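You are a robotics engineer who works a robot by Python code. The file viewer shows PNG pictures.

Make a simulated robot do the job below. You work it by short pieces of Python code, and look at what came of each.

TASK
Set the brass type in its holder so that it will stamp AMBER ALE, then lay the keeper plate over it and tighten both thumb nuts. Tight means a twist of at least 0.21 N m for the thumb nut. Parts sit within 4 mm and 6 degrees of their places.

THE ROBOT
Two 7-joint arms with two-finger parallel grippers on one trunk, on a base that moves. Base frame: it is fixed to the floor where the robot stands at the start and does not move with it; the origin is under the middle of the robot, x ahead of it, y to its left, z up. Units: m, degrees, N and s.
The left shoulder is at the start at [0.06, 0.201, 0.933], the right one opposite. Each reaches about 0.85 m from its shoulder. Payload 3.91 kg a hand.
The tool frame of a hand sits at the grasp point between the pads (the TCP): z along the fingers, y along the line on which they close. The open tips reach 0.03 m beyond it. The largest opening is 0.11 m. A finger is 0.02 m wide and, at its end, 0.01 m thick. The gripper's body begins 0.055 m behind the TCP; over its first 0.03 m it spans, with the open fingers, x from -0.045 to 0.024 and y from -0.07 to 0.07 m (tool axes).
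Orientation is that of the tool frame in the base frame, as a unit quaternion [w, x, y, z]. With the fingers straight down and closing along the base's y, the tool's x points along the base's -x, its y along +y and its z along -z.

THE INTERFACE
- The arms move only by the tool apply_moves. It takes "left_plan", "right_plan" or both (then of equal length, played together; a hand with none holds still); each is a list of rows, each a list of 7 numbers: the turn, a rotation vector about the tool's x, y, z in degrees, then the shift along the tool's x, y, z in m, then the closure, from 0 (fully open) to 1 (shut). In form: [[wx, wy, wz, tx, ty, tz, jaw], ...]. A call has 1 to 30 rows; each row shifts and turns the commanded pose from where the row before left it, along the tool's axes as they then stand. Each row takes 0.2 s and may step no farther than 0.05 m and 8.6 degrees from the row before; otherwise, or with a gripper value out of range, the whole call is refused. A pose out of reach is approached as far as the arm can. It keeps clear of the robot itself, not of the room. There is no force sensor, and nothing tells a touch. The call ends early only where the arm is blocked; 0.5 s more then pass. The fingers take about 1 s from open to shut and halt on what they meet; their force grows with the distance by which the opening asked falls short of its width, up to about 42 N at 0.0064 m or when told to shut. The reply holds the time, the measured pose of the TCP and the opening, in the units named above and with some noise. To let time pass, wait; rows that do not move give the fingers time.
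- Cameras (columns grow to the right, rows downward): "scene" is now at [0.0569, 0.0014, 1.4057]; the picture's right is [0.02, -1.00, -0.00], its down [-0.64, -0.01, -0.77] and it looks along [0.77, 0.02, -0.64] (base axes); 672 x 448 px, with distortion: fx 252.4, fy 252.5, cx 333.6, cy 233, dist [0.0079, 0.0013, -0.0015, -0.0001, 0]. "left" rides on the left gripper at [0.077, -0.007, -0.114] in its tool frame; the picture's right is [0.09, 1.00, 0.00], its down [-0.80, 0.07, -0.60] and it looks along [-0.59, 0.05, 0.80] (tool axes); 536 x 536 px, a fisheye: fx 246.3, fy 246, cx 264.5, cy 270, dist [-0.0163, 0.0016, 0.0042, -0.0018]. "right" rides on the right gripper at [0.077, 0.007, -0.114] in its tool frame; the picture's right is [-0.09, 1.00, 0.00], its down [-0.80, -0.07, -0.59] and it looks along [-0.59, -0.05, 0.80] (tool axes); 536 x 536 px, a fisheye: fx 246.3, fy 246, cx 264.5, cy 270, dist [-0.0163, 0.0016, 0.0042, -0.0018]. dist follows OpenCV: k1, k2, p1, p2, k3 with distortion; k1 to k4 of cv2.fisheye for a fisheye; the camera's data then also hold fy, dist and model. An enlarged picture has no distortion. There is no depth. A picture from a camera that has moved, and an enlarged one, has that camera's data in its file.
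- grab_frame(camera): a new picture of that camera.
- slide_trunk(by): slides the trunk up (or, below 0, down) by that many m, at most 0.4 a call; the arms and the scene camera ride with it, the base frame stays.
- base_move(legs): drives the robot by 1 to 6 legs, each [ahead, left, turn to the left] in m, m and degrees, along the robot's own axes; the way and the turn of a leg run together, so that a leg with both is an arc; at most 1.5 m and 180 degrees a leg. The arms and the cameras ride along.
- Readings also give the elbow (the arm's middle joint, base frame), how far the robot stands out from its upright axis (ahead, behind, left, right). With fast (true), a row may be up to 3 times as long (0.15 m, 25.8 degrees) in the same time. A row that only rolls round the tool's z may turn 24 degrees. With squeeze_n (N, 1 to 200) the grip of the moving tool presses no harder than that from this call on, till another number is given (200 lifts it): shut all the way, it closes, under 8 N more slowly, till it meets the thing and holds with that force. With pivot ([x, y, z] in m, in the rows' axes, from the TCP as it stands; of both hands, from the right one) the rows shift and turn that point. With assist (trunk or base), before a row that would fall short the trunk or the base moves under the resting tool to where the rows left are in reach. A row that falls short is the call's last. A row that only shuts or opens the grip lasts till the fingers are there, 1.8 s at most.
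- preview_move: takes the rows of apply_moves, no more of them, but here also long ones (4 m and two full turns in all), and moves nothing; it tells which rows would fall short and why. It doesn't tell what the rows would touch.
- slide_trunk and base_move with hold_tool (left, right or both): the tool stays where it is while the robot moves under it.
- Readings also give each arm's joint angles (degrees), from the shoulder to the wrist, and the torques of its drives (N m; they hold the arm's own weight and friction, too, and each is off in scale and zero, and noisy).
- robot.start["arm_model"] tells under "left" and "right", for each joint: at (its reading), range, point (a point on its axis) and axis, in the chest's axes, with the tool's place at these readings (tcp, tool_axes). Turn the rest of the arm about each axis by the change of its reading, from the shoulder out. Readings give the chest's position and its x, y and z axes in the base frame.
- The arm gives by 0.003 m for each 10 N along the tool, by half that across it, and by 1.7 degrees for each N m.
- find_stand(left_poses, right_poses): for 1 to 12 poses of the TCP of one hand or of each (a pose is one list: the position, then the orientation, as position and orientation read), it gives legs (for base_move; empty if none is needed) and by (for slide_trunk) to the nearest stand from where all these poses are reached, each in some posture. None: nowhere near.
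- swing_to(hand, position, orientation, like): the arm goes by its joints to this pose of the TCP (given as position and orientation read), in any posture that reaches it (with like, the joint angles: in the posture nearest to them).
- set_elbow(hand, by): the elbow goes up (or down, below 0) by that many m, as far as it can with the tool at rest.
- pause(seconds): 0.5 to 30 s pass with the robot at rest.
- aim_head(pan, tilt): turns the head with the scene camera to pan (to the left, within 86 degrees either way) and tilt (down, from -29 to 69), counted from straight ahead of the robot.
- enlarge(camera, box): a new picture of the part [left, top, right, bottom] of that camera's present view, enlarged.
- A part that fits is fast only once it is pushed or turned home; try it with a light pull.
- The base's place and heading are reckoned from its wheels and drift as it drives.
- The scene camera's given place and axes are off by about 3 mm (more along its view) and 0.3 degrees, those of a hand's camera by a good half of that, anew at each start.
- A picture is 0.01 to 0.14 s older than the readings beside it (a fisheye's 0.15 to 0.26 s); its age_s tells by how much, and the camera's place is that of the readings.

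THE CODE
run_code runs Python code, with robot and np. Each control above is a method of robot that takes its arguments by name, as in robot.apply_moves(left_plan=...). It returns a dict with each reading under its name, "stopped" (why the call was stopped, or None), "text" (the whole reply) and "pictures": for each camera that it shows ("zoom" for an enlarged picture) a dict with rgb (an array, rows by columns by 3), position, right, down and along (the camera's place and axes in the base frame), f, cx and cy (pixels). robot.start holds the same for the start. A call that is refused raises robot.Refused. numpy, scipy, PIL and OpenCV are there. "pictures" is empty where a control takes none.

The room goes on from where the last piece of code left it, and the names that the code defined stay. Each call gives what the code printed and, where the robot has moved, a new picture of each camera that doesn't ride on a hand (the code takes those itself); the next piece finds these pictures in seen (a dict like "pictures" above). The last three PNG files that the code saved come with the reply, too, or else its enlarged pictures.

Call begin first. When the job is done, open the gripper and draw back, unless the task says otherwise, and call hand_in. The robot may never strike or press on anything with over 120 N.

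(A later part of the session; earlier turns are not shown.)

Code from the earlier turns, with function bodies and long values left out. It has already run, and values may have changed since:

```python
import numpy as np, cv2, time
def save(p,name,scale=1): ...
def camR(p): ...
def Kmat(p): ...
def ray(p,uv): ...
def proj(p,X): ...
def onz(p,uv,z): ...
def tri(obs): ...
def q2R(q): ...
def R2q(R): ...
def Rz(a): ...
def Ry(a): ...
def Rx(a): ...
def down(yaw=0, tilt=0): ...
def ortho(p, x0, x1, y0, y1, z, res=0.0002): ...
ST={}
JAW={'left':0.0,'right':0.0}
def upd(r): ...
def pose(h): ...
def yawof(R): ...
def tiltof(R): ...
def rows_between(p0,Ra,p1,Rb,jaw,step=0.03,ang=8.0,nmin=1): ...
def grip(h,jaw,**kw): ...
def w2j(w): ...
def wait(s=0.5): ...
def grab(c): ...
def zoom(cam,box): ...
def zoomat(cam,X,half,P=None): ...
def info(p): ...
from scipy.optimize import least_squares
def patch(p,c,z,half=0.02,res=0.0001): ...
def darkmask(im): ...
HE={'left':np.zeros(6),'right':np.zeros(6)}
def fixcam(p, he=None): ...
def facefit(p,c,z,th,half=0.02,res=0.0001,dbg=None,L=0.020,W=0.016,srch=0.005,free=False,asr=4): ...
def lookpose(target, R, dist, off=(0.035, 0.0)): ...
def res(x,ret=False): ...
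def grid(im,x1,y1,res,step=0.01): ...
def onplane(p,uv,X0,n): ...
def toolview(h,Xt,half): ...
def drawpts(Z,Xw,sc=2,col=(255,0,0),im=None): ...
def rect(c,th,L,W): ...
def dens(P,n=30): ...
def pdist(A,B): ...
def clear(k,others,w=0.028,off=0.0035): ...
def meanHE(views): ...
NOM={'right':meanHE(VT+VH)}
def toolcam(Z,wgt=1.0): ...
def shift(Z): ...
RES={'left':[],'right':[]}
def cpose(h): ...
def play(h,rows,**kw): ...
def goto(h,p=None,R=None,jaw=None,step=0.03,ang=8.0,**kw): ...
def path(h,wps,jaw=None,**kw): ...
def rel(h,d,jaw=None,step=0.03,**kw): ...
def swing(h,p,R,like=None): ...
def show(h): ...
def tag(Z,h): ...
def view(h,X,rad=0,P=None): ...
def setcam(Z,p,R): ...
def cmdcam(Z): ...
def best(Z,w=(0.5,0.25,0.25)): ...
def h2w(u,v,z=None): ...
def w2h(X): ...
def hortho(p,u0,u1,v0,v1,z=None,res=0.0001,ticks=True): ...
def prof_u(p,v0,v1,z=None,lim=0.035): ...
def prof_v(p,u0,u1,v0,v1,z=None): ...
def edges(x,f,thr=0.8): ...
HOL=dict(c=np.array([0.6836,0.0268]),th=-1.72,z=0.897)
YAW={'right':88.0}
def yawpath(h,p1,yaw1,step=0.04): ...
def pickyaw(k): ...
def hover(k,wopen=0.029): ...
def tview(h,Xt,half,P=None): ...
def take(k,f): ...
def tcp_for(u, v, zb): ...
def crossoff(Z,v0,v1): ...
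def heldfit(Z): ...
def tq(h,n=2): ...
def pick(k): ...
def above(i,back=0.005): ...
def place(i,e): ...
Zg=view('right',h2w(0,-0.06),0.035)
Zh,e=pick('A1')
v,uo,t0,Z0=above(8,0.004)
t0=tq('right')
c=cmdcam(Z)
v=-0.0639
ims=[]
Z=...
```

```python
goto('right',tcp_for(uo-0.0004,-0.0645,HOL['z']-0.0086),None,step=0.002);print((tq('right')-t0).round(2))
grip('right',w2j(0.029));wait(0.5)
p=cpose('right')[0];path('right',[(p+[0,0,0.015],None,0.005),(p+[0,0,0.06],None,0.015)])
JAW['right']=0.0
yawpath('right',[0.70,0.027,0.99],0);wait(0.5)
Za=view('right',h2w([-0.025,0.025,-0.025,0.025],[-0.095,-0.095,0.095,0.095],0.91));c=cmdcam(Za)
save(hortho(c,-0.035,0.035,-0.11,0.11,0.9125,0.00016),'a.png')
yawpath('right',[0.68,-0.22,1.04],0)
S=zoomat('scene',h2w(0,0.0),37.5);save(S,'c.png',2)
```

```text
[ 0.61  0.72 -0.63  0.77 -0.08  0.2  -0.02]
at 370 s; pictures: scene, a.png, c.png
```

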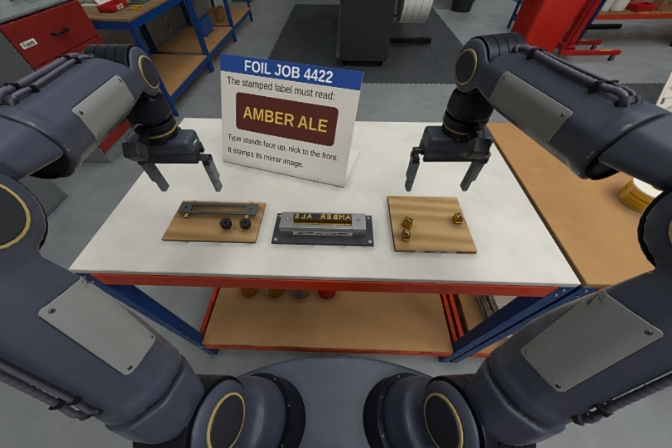

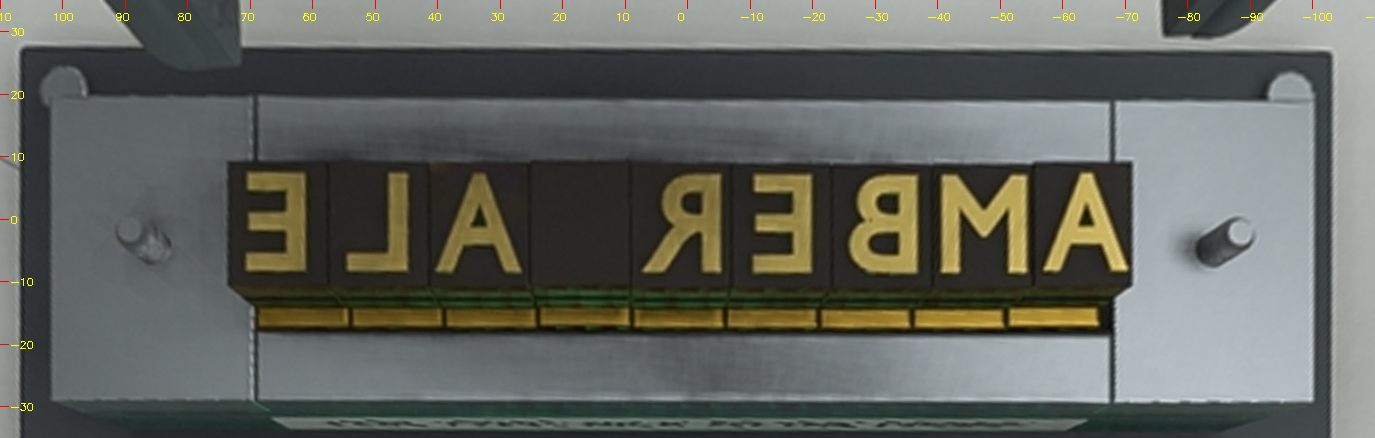

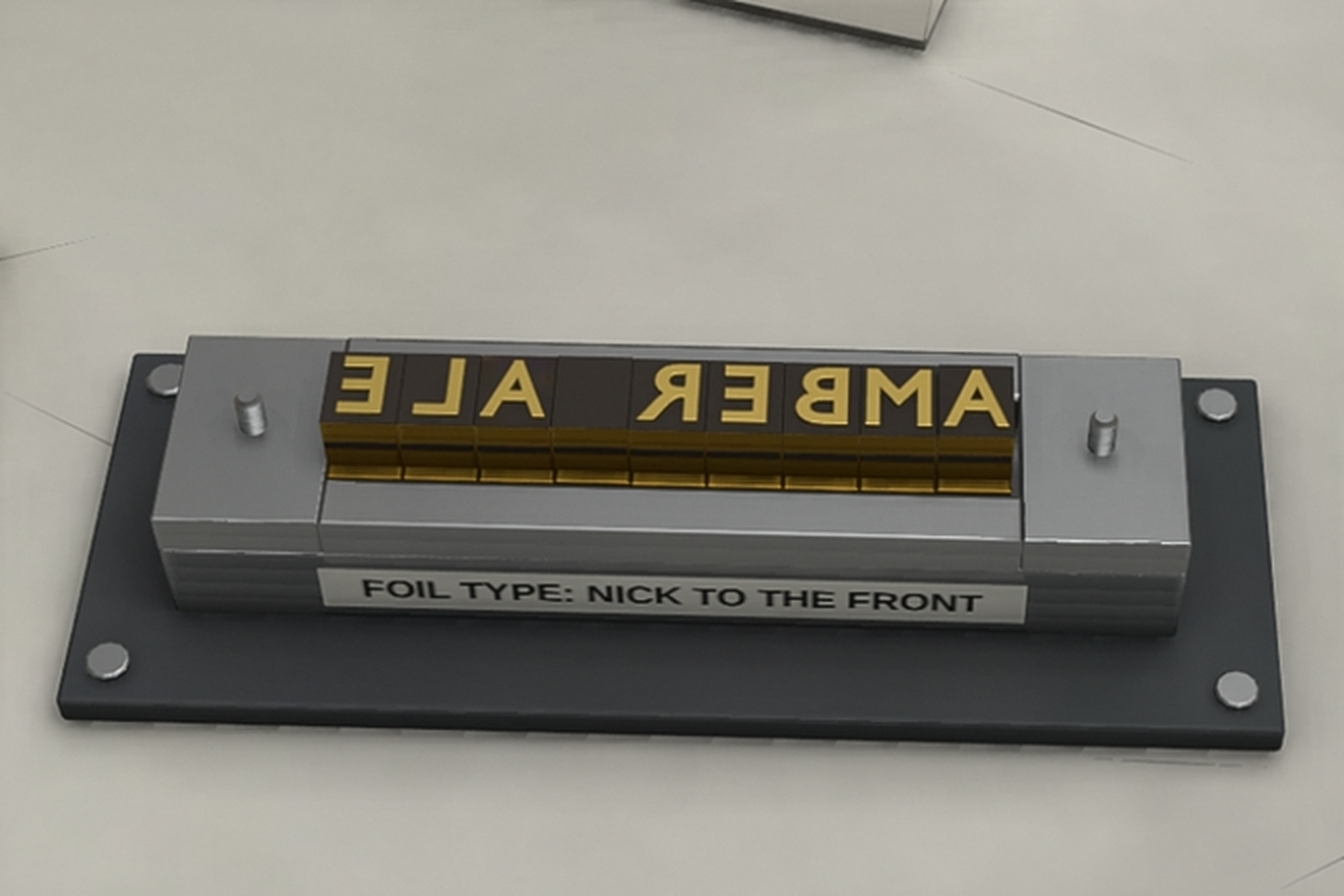

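```python
swing('left',[0.68,0.20,1.02],down(0),like=[8,22,-10,74,-15,88,-18]);YAW['left']=0;show('left')
ROW=h2w([-0.02,0.02,-0.02,0.02],[-0.08,-0.08,0.08,0.08],0.912);RC=h2w(0,0,0.912)
VL=[]
for R,off in [(down(0),0.01),(down(45),0.01),(down(88),0.02),(down(20),0.0),(down(-45),0.01),(down(-92),0.02),(down(-30),0),(down(0,22),0.02),(Rx(20)@down(0),0.01),(Rx(-20)@down(0),0.01),(down(0,-15),0.02)]:
    p=lookpose(RC,R,0.095,(off,0));goto('left',p,R);wait(0.5);VL.append(view('left',ROW))
    print(p,((pose('left')[0]-p)*1e3).round(1),ST['left_joint angles'])
goto('left',[0.69,0.2,1.02],down(0))
NOM['left']=meanHE(VL);print(NOM['left'])
save(np.vstack([np.hstack([v['rgb'] for v in VL[j*4:j*4+4]]+[np.zeros((536,536,3),np.uint8)]*(j==2)) for j in range(3)]),'a.png',0.7)
```

```text
left t=371 cmd [0.68 0.2  1.02] yaw 0.0 err mm [ 0.1 -0.8 -0.5] deg [ 0.   0.1 -0.1] w 0.11 q [-17.4, 18.0, -4.2, 80.6, -18.4, 86.5, 15.3] tq [-4.38, -12.55, 1.82, -4.17, 0.05, 0.12, -0.03]
[0.6955 0.0267 1.007 ] [ 0.6  0.4 -0.9] [-31.6, 33.7, 0.4, 70.7, -17.2, 86.6, 34.6]
[0.6926 0.0338 1.007 ] [ 1.1 -0.2  0.2] [-36.9, 32.8, -8.9, 71.9, -12.8, 85.7, 76.2]
[0.6862 0.0467 1.007 ] [ 0.7 -0.2  0.3] [-42.0, 31.3, -18.2, 74.8, -8.9, 84.2, 115.5]
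[0.6855 0.0267 1.007 ] [ 0.3  1.6 -0.4] [-34.8, 32.2, -3.9, 73.0, -15.0, 85.7, 53.9]
[0.6926 0.0197 1.007 ] [-0.3  1.1  0.2] [-27.4, 34.2, 8.7, 70.8, -21.3, 87.6, -6.6]
[0.6848 0.0068 1.007 ] [ 0.4  1.3 -1.8] [-23.5, 35.2, 18.1, 71.2, -25.6, 88.7, -48.7]
[0.6855 0.0267 1.007 ] [-0.6  1.2 -0.7] [-29.1, 32.3, 5.5, 73.2, -19.5, 86.5, 7.3]
[0.6685 0.0267 1.0076] [-0.5  0.4  0.1] [-40.3, 20.1, -1.6, 94.1, -32.0, 63.4, 49.0]
[ 0.6955 -0.0057  1.0013] [-0.6 -1.  -0.6] [-41.4, 45.8, -3.0, 60.0, -28.4, 100.5, 40.3]
[0.6955 0.0592 1.0013] [ 0.5 -0.3  0.3] [-17.3, 25.1, 4.7, 80.6, -2.3, 74.3, 22.3]
[0.7294 0.0267 0.9986] [ 0.7  0.2 -1. ] [-26.2, 48.3, 1.1, 48.1, -11.5, 106.0, 28.8]
(array([ 0.0782, -0.0072, -0.1153]), array([[ 0.0881, -0.8006, -0.5926],
       [ 0.9961,  0.0705,  0.0528],
       [-0.0005, -0.595 ,  0.8037]]))
at 398 s; pictures: scene, a.png
```

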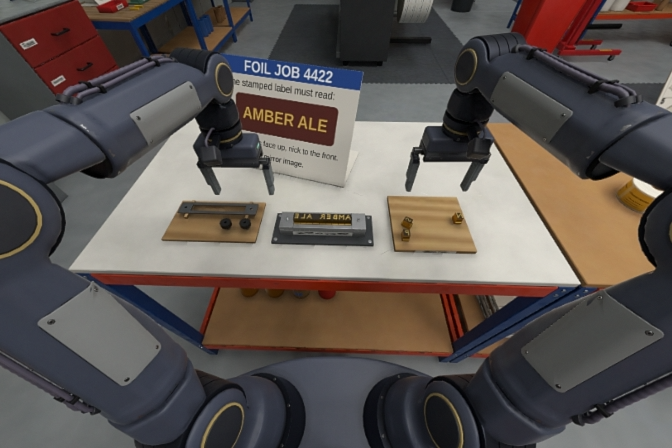

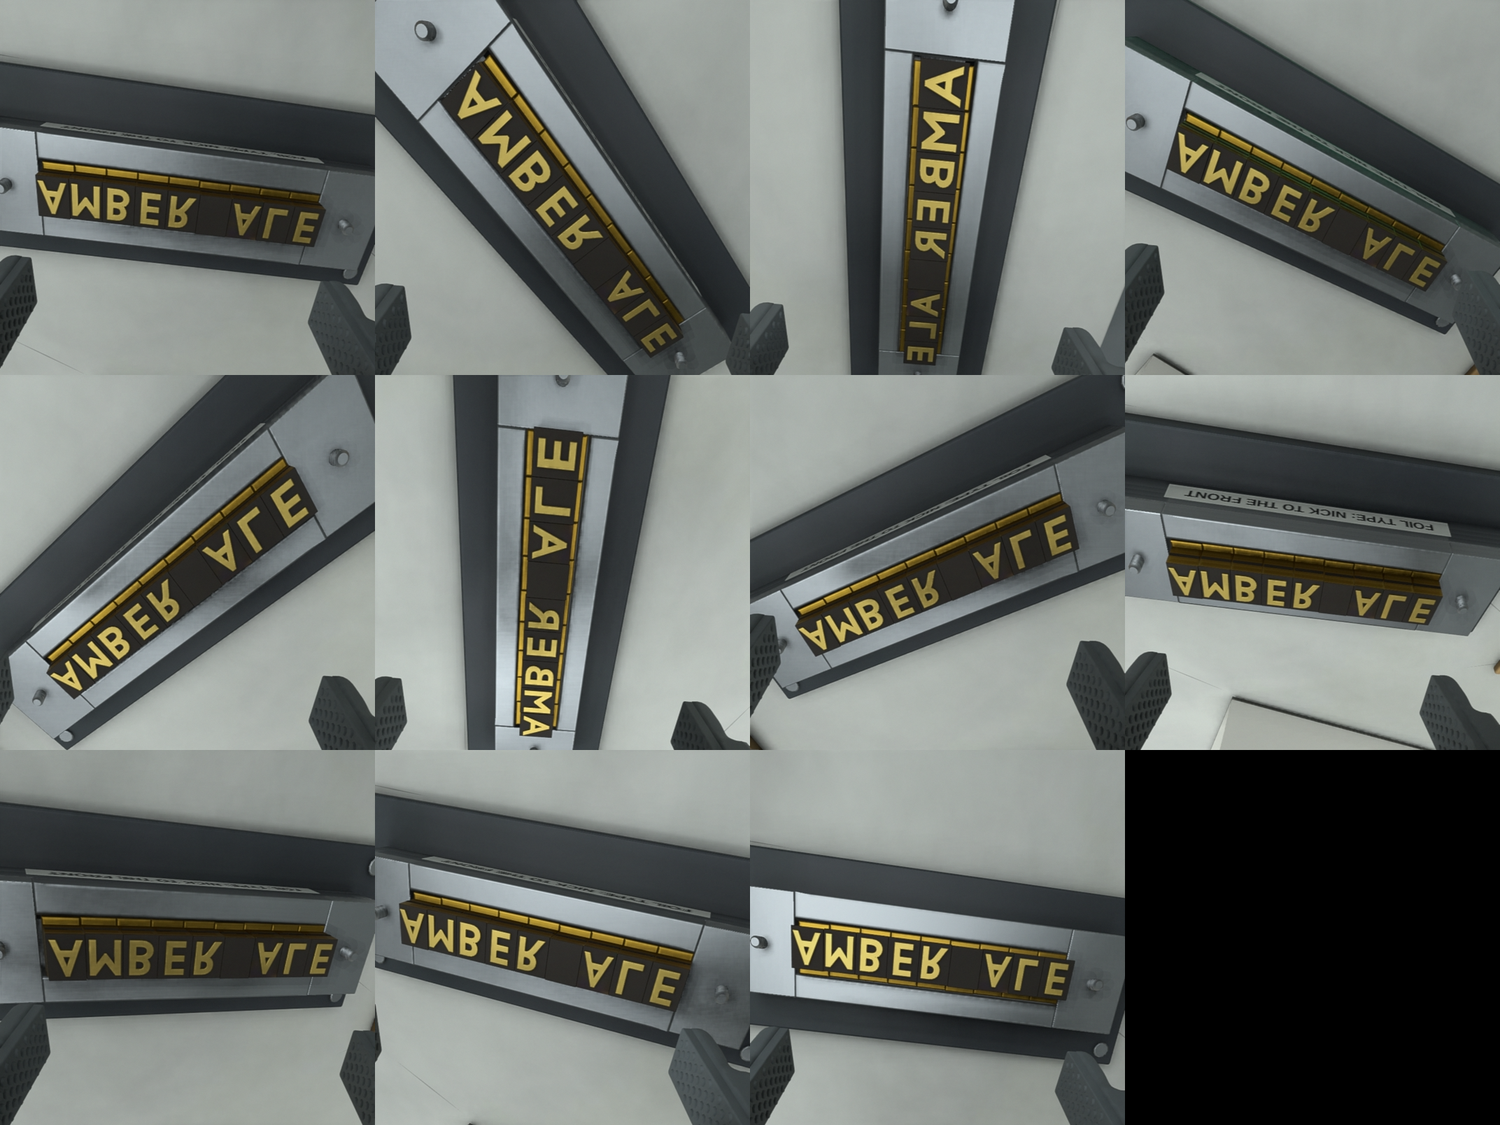

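```python
ZL=0.9135
def gold(im): f=im.astype(np.float32);return cv2.GaussianBlur((f[...,0]+f[...,1])/2,(0,0),1.0)
refc=cmdcam(Za);LV={i:0.0653-0.016*i for i in(0,1,2,4,5,6,7,8)}
TPL={i:gold(hortho(refc,-0.0098,0.0082,v-0.0073,v+0.0073,ZL,0.0001,False)) for i,v in LV.items()}
def findletter(c,i,sr=0.006):
    v=LV[i];im=gold(hortho(c,-0.0098-sr,0.0082+sr,v-0.0073-sr,v+0.0073+sr,ZL,0.0001,False))
    m=cv2.matchTemplate(im,TPL[i],cv2.TM_CCOEFF_NORMED);_,sc,_,(x,y)=cv2.minMaxLoc(m)
    return np.array([sr-y*1e-4,v+sr-x*1e-4]),sc
HE['left']=np.zeros(6);obsL=[]
for j,Z in enumerate(VL):
    c=best(Z);out=[]
    for i in LV:
        uv,sc=findletter(c,i)
        out.append((uv-[0,LV[i]])*1e3)
        if sc>0.85: obsL.append((j,i,proj(c,h2w(*uv,ZL))[0]))
    print(j,np.mean(out,0).round(2),np.std(out,0).round(2))
print(len(obsL))
baseL=[best(Z) for Z in VL];li=list(LV);nL=len(VL)
def resL(x):
    he=x[:6];XY=x[7:23].reshape(-1,2);D=x[23:].reshape(-1,3);out=[]
    for j in range(nL):
        c=fixcam(baseL[j],he);c['position']=c['position']+D[j];oo=[o for o in obsL if o[0]==j]
        P=np.array([h2w(*XY[li.index(o[1])],x[6]) for o in oo]);V=P-c['position'];V/=np.linalg.norm(V,axis=1)[:,None]
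        out+=list(np.ravel(((ray(c,[o[2] for o in oo])-V)@camR(c))[:,:2])*0.23/0.00012)
    return np.r_[out,he[:3]/0.002,he[3:]/0.003,D.ravel()/0.0004,((XY[0,1]-XY[-1,1])-0.128)/0.0003]
sL=least_squares(resL,np.r_[np.zeros(6),ZL,np.ravel([[0,v] for v in LV.values()]),np.zeros(3*nL)],loss='soft_l1',f_scale=2,x_scale=1e-3)
print(sL.x[:7],np.degrees(sL.x[3:6]),(sL.x[7:23].reshape(-1,2)-[[0,v] for v in LV.values()])*1e3,(sL.x[23:].reshape(-1,3)*1e3).std(0))
HE['left']=sL.x[:6].copy()
```

```text
0 [-0.54 -2.23] [0.05 0.08]
1 [ 1.44 -1.29] [0.05 0.18]
2 [ 1.92 -0.46] [0.15 0.09]
3 [ 0.   -2.53] [0.   0.23]
4 [-2.46 -2.17] [0.05 0.07]
5 [-2.84  0.03] [0.05 0.11]
6 [-1.56 -2.03] [0.05 0.1 ]
7 [-0.05 -2.15] [0.12 0.07]
8 [-0.62 -1.89] [0.04 0.34]
9 [-0.08 -4.05] [0.04 0.19]
10 [-0.99 -3.01] [0.03 0.15]
88
[ 0.0013  0.0018 -0.0016  0.0013  0.0055 -0.0002  0.9154] [ 0.0736  0.3146 -0.0121] [[-0.676  -0.1906]
 [-0.626  -0.1568]
 [-0.584  -0.1057]
 [-0.544  -0.0408]
 [-0.4949 -0.0398]
 [-0.4496 -0.0651]
 [-0.4169 -0.0748]
 [-0.3894 -0.0866]] [0.1914 0.3571 0.1808]
at 398 s; pictures: none, as the robot has not moved
```

```python
KC=np.array([0.735,0.318,0.885])
KB=np.array([[0.735+a,0.318+b,0.885] for a in(-0.06,0.035) for b in(-0.11,0.11)])
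VK=[]
for R,off in [(down(0),0.01),(down(0,22),0.02),(down(-90),0.02),(down(0),0.0),(down(88),0.02)]:
    p=lookpose(KC,R,0.105,(off,0));goto('left',p,R);wait(0.5);VK.append(view('left',KB))
YAW['left']=88
FK=[best(v) for v in VK]
save(np.vstack([np.hstack([v['rgb'] for v in VK[:3]]),np.hstack([v['rgb'] for v in VK[2:5]])]),'a.png')
zk=0.88
save(np.vstack([grid(ortho(v,0.66,0.77,0.195,0.44,zk,0.00025),0.77,0.44,0.00025) for v in [FK[0],FK[1],FK[2],FK[4]]]),'b.png')
```

```text
at 411 s; pictures: scene, a.png, b.png
```

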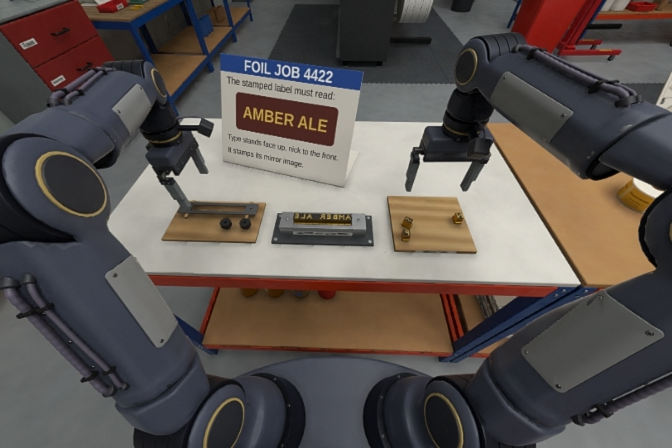

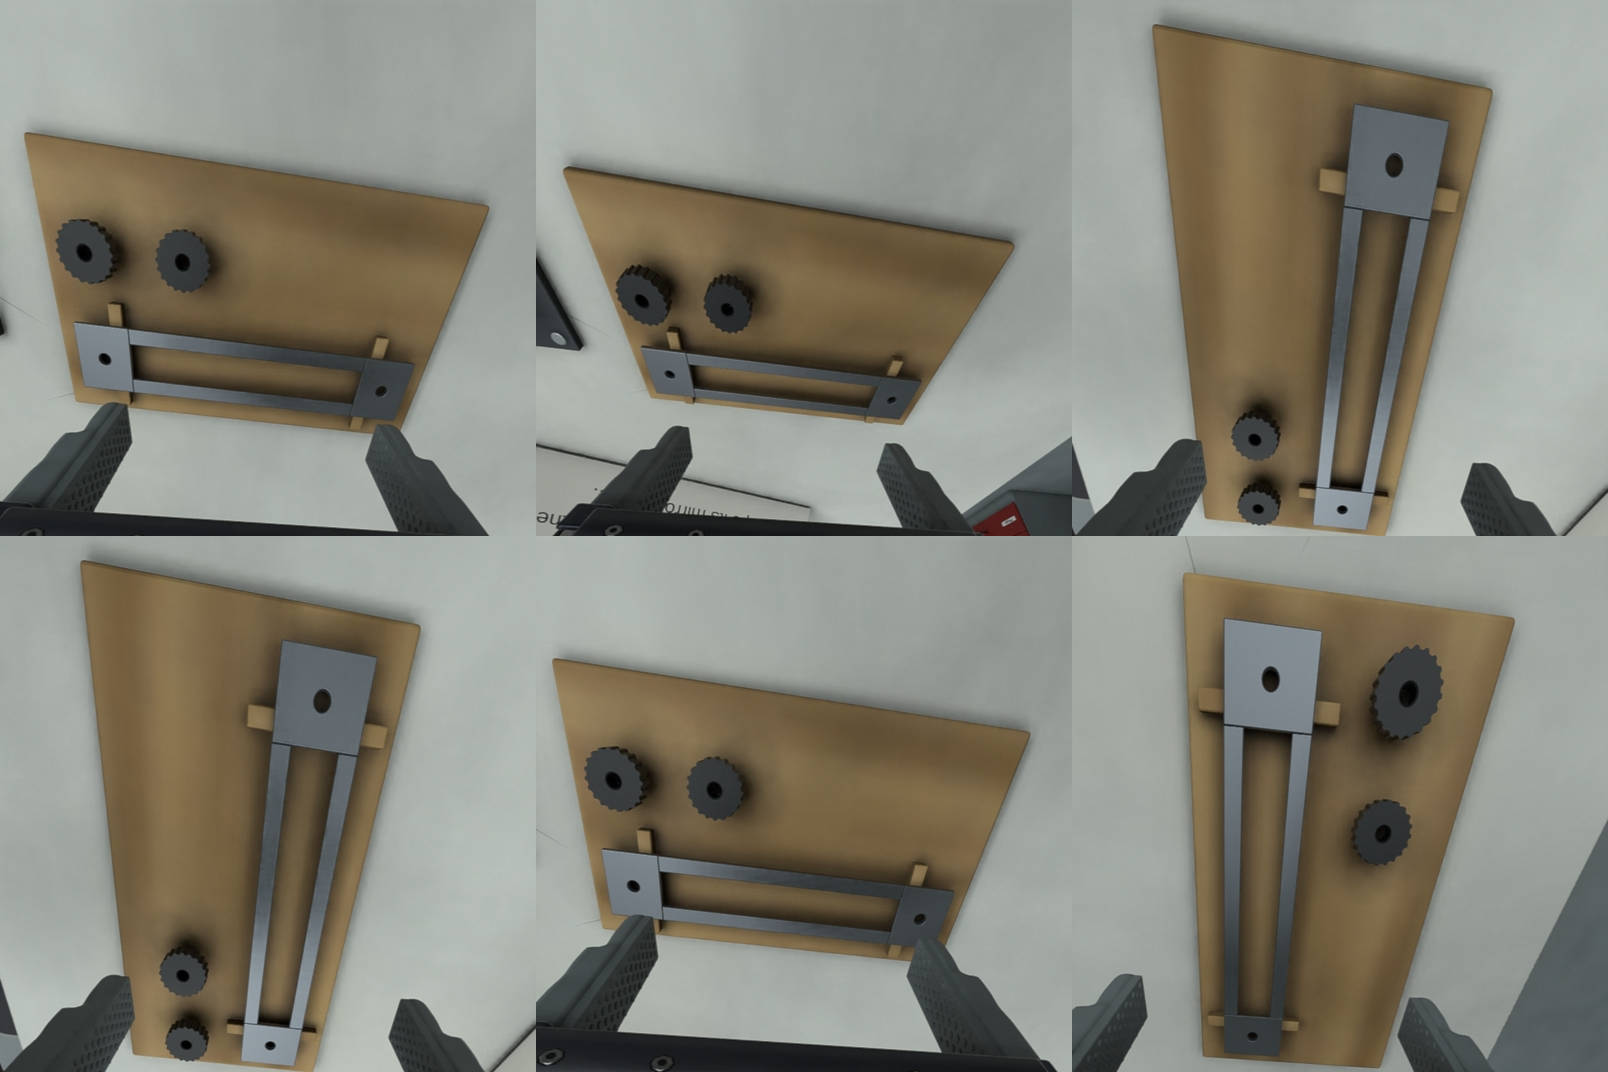

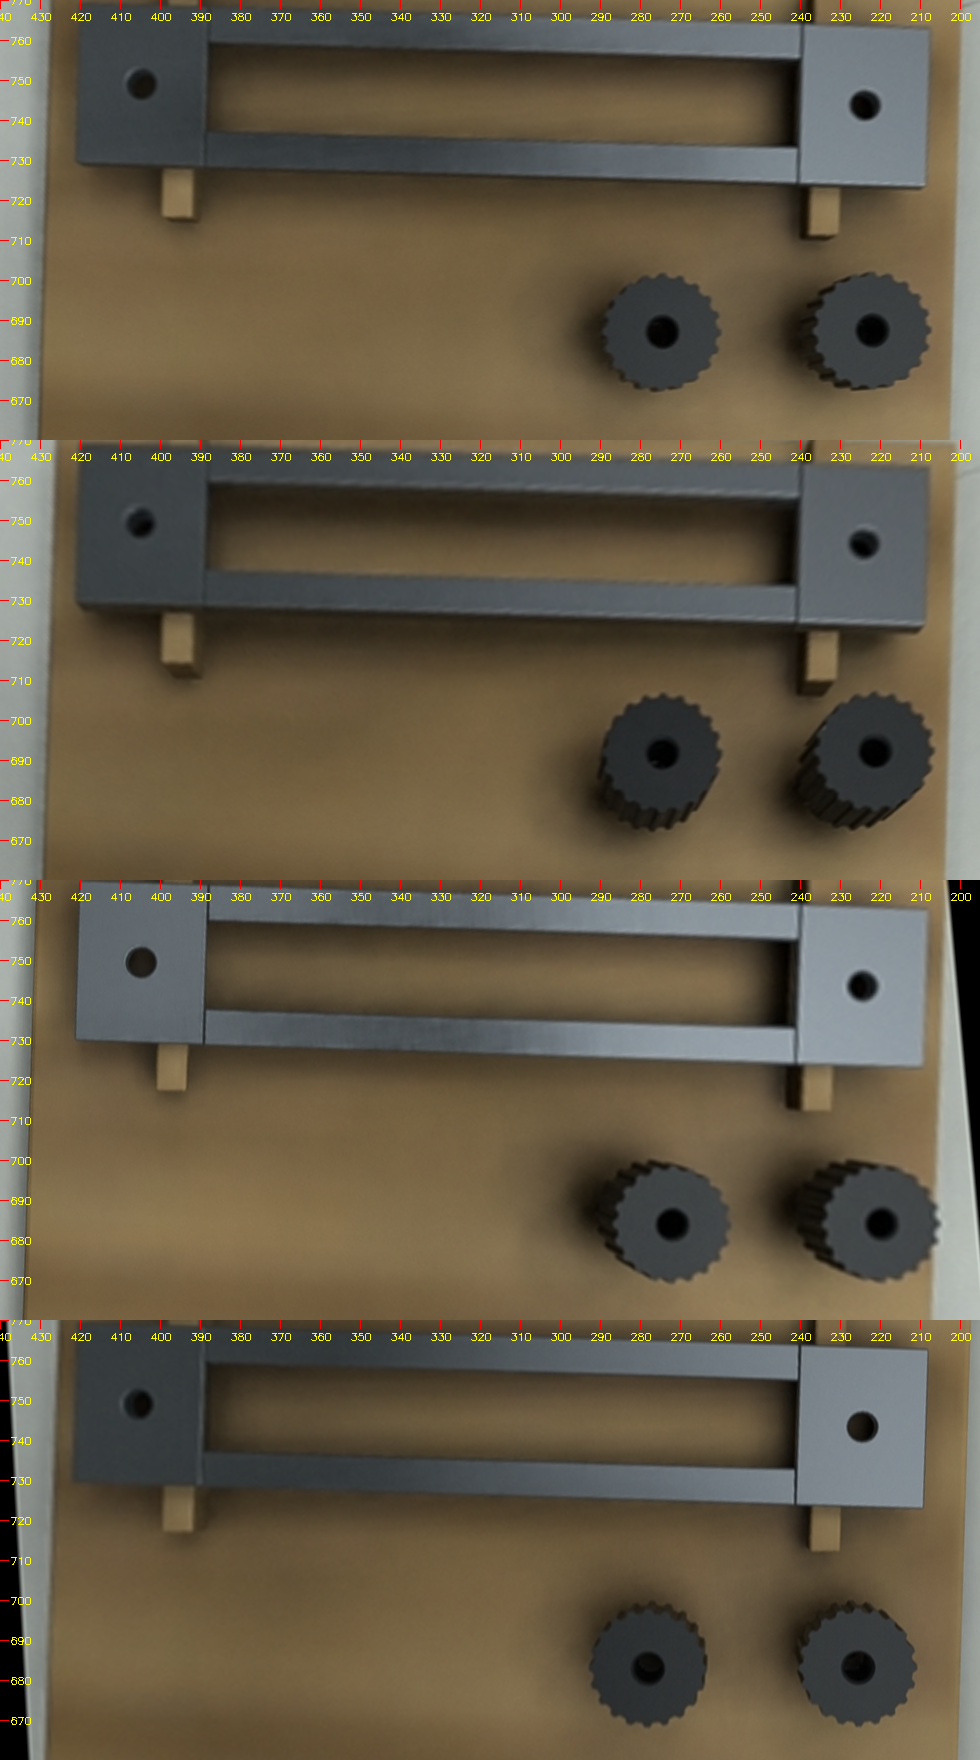

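```python
def opx(j,v,px,py):
    X=[0.77-(py-440*j)*0.00025,0.44-px*0.00025,zk];return (v,proj(v,X)[0])
V4=[FK[0],FK[1],FK[2],FK[4]]
for n,pts in dict(holeL=[(142,84),(141,523),(141,962),(138,1404)],holeR=[(865,105),(864,544),(863,986),(862,1427)],nutL=[(662,332),(662,752),(672,1224),(648,1668)],nutR=[(872,330),(875,751),(881,1224),(858,1667)]).items():
    X,e=tri([opx(j,V4[j],*pts[j]) for j in range(4)]);print(n,X,e*1e3);globals()[n]=X
yawpath('left',[0.69,0.28,1.0],0)
R=down(0,28);tgt=np.array([0.70,0.262,0.88])
goto('left',lookpose(tgt,R,0.075,(0,0)),R);wait(0.5);show('left')
VN=view('left',tgt,0.045);save(VN,'a.png',2)
```

```text
holeL [0.7491 0.4047 0.8804] [0.3796 0.1523 0.3659 0.4818]
holeR [0.7434 0.2245 0.8808] [0.3692 0.0726 0.2861 0.221 ]
nutL [0.6861 0.2769 0.8917] [0.4672 0.1339 0.4289 0.2661]
nutR [0.6863 0.2272 0.8918] [0.462  0.2246 0.5503 0.2125]
left t=416 cmd [0.6648 0.262  0.9462] yaw 0.0 err mm [ 0.2  0.4 -0.5] deg [ 0.2 -0.   0.3] w 0.11 q [-12.0, 1.2, -10.2, 114.2, -29.9, 39.6, 16.1] tq [-2.93, -7.01, 1.69, -4.12, -0.08, -0.22, -0.02]
at 416 s; pictures: scene, a.png
```

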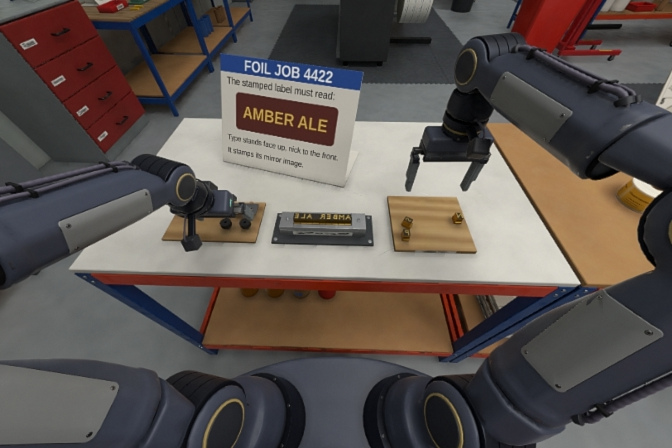

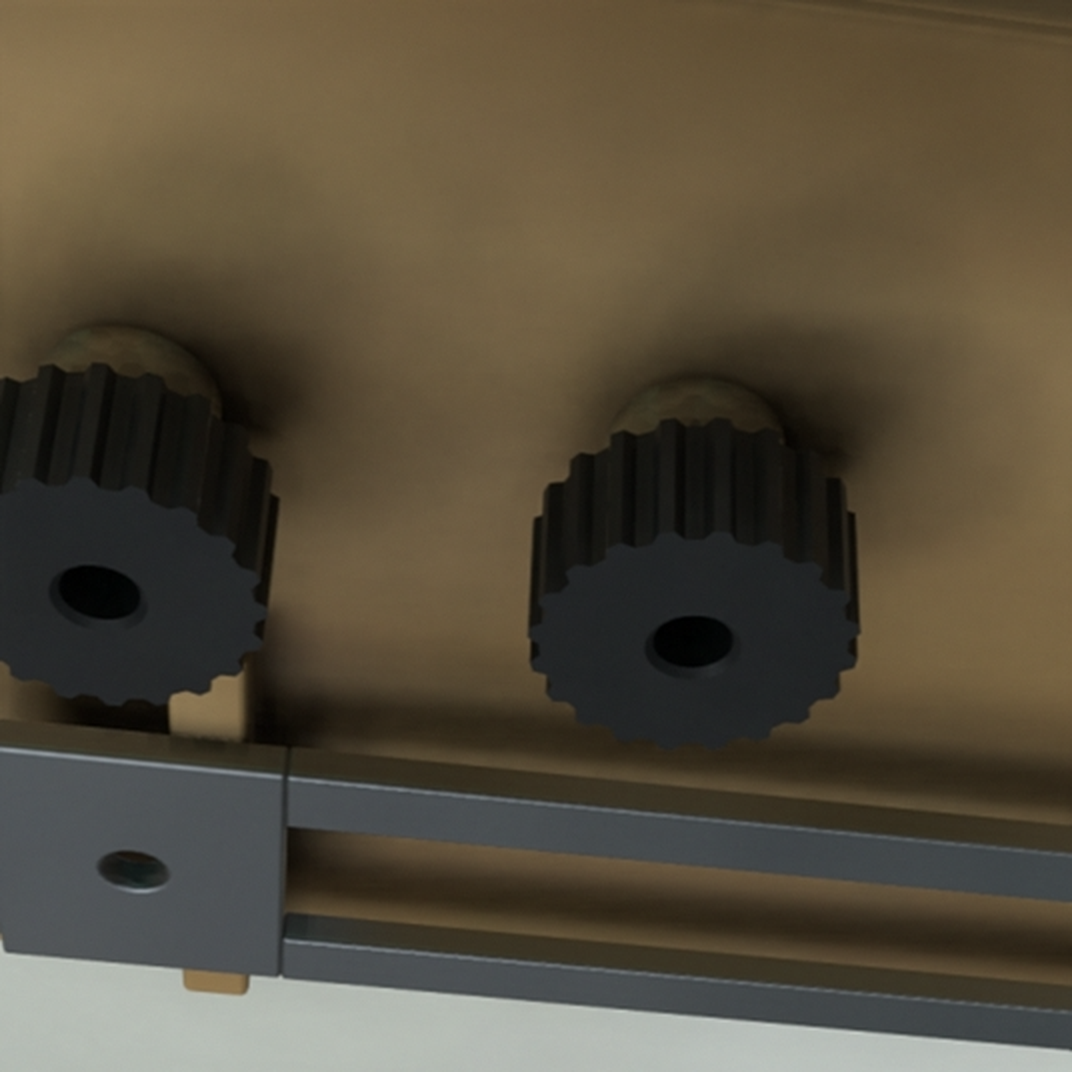

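```python
c=best(VN)
def vert(c,uv_top,uv_bot,z):
    X=onz(c,np.array(uv_top)/2,z)[0];n=X-c['position'];n[2]=0;n/=np.linalg.norm(n)
    return X,onplane(c,np.array([uv_bot])/2,X,n)[0]
print('plate',vert(c,(288,779),(290,747),0.8806),vert(c,(800,829),(801,799),0.8806))
print('nut centre',onz(c,np.array([(692,645),(529,636),(861,632),(690,533),(692,749)])/2,0.8917))
print('nut head',vert(c,(718,533),(720,419),0.8917))
X=onz(c,np.array([(692,645)])/2,0.8917)[0];n=X-c['position'];n[2]=0;n/=np.linalg.norm(n)
print('hub',onplane(c,np.array([(612,440),(787,440)])/2,X,n),onplane(c,np.array([(700,376)])/2,X-n*0.008,n))
goto('left',[0.69,0.28,1.0],down(0));
JAW['left']=w2j(0.052)
yawpath('left',[0.746,0.3146,0.95],-91.8);wait(0.5);show('left')
Z=tview('left',[0,0,0.02],60);p,R=Z['cmd'];w=ST['left_gripper_width']
T=np.array([[a,b*w/2,cc] for a in(-0.01,0.01) for b in(-1,1) for cc in(0.03,0.02,0.01,0)])
save(drawpts(cmdcam(Z),p+T@R.T),'a.png')
```

```text
plate (array([0.7252, 0.2421, 0.8806]), array([0.7251, 0.2419, 0.8766])) (array([0.7266, 0.2952, 0.8806]), array([0.7266, 0.2954, 0.8768]))
nut centre [[0.6861 0.2777 0.8917]
 [0.6867 0.2639 0.8917]
 [0.6826 0.2914 0.8917]
 [0.6728 0.2755 0.8917]
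 [0.7002 0.2799 0.8917]]
nut head (array([0.6725, 0.2776, 0.8917]), array([0.6725, 0.2778, 0.8796]))
hub [[0.6872 0.2705 0.8684]
 [0.6848 0.2859 0.8688]] [[0.6781 0.277  0.8692]]
left t=421 cmd [0.746  0.3146 0.95  ] yaw -91.8 err mm [ 0.3  0.1 -0.8] deg [-0.2  0.   0.2] w 0.0517 q [6.1, 28.0, 3.4, 71.3, -21.8, 80.1, -91.0] tq [-6.45, -19.95, 1.84, -3.87, -0.04, 0.05, 0.04]
at 421 s; pictures: scene, a.png
```

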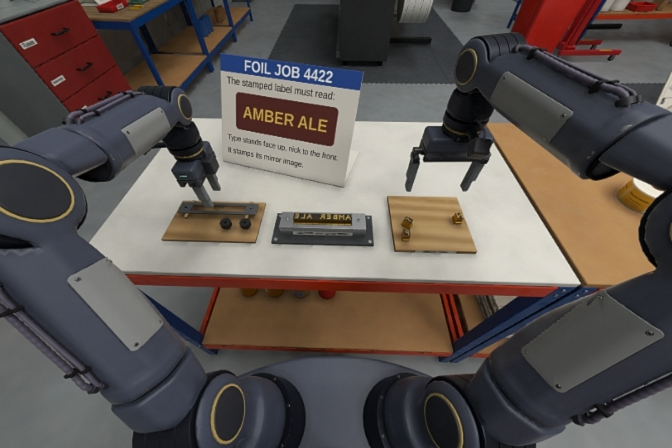

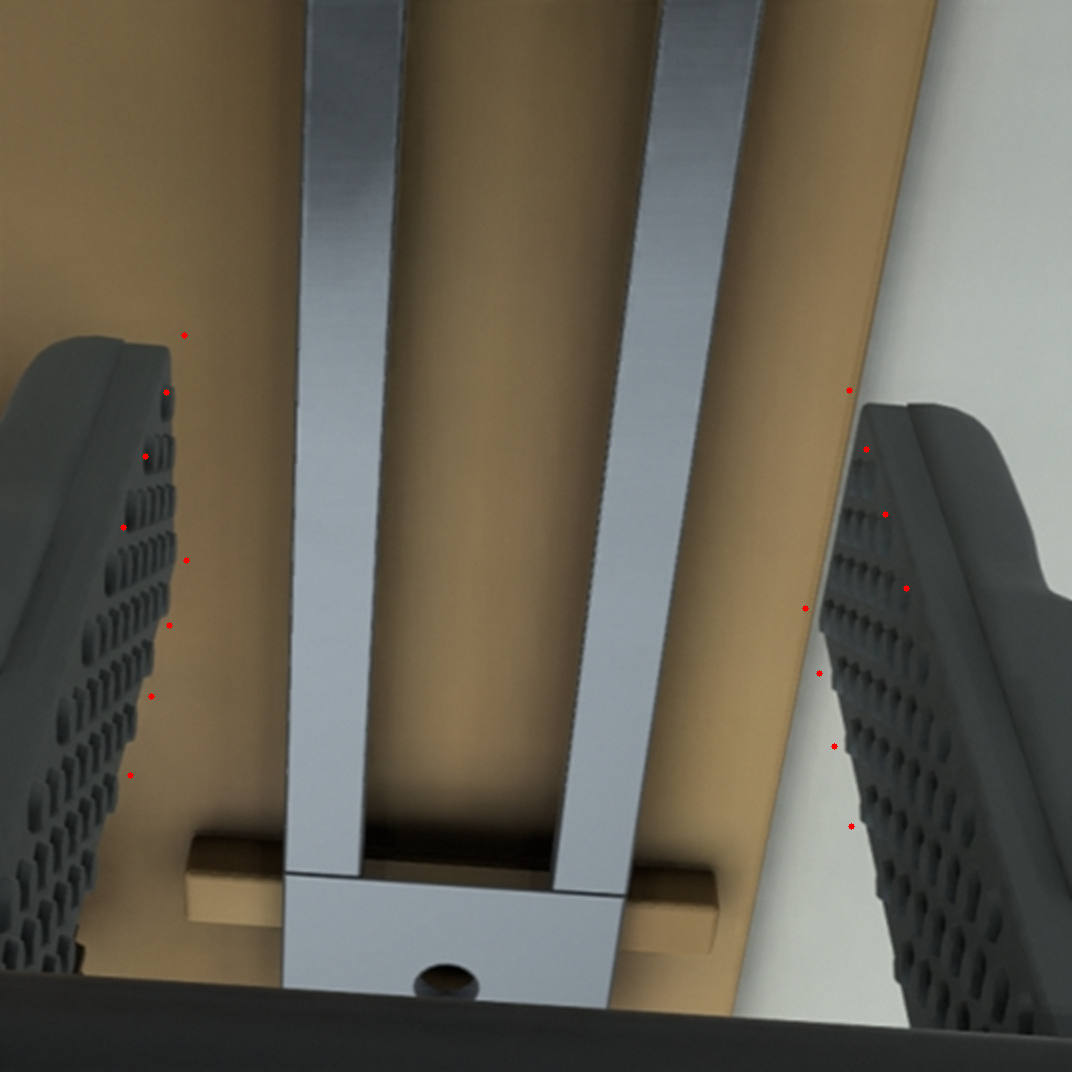

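```python
HE['left'][:3]+=NOM['left'][1].T@np.array([0,0,0.0018])
PC=(holeL+holeR)/2;pth=np.degrees(np.arctan2(-(holeL-holeR)[0],(holeL-holeR)[1]));print(PC,pth)
RP=down(pth-90);YAW['left']=pth-90
goto('left',[PC[0],PC[1],0.915],RP,step=0.012);goto('left',[PC[0],PC[1],0.902],None,step=0.005);t0=tq('left');show('left')
for z in np.arange(0.900,0.8935,-0.0012):
    goto('left',[PC[0],PC[1],z]);t=tq('left');print(round(z,4),(t-t0).round(2),((pose('left')[0]-cpose('left')[0])*1e3).round(1))
    if t[1]-t0[1]>1.0: break
ztouch=z
goto('left',[PC[0],PC[1],0.903]);wait(0.5)
Z=tview('left',[0,0,0.02],60);save(Z,'a.png',2)
```

```text
[0.7462 0.3146 0.8806] -1.8192830921540697
left t=424 cmd [0.7462 0.3146 0.902 ] yaw -91.8 err mm [-0.   0.1 -0.4] deg [-0.2 -0.1  0.2] w 0.0517 q [7.8, 30.1, 2.9, 76.6, -22.3, 72.5, -90.3] tq [-6.47, -19.98, 1.78, -3.74, -0.04, 0.04, -0.01]
0.9 [-0.17 -0.12  0.04  0.    0.    0.   -0.01] [ 0.5  0.5 -1.3]
0.8988 [ 0.35  0.42 -0.23  0.24 -0.06  0.04  0.  ] [ 0.1 -0.4 -0.2]
0.8976 [ 1.06  2.52 -0.5   0.75 -0.06 -0.02  0.  ] [ 0.1 -0.4  1. ]
at 430 s; pictures: scene, a.png
```

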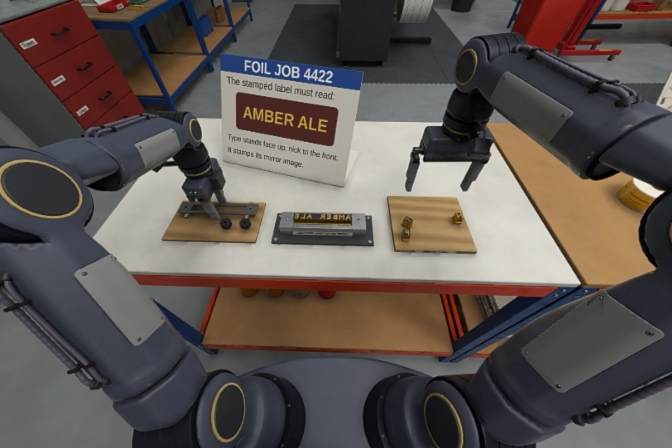

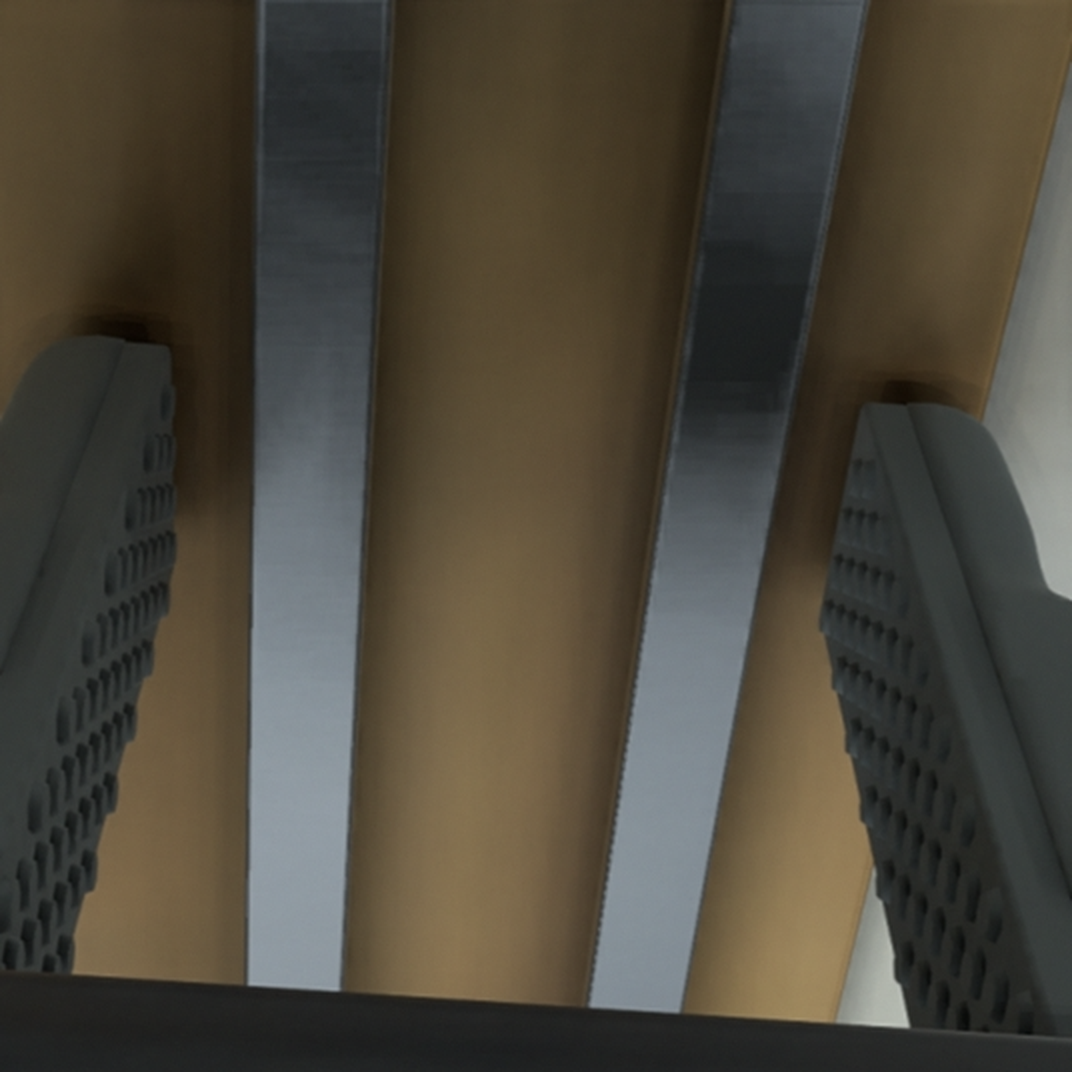

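```python
HE['left'][:3]-=NOM['left'][1].T@np.array([0,0,0.0012])
ZG=0.9052
goto('left',[PC[0],PC[1],ZG]);wait(0.5)
grip('left',1.0,squeeze_n=35);wait(0.5);show('left')
Z1=tview('left',[0.03,0,0.024],110)
path('left',[([PC[0],PC[1],ZG+0.008],None,0.003),([PC[0],PC[1],ZG+0.05],None,0.012)]);wait(0.5);show('left')
Z2=tview('left',[0.03,0,0.024],110)
save(np.hstack([Z1['rgb'],Z2['rgb']]),'a.png',1.5)
save(grab('left'),'b.png',1.5)
S=zoomat('scene',[PC[0],PC[1],0.92],37.5);save(S,'c.png',1.5)
```

```text
left t=432 cmd [0.7462 0.3146 0.9052] yaw -91.8 err mm [ 0.9  0.8 -1.3] deg [-0.2  0.1  0.2] w 0.0393 q [7.8, 29.9, 2.9, 76.3, -22.2, 73.2, -90.5] tq [-6.31, -20.65, 1.79, -3.85, -0.09, 0.08, 0.0]
left t=434 cmd [0.7462 0.3146 0.9552] yaw -91.8 err mm [-0.   0.7 -1.2] deg [-0.2  0.1  0.2] w 0.0393 q [6.0, 27.9, 3.6, 70.5, -21.8, 81.3, -91.2] tq [-6.62, -20.26, 1.9, -4.06, -0.03, 0.04, 0.0]
at 434 s; pictures: scene, a.png, b.png, c.png
```

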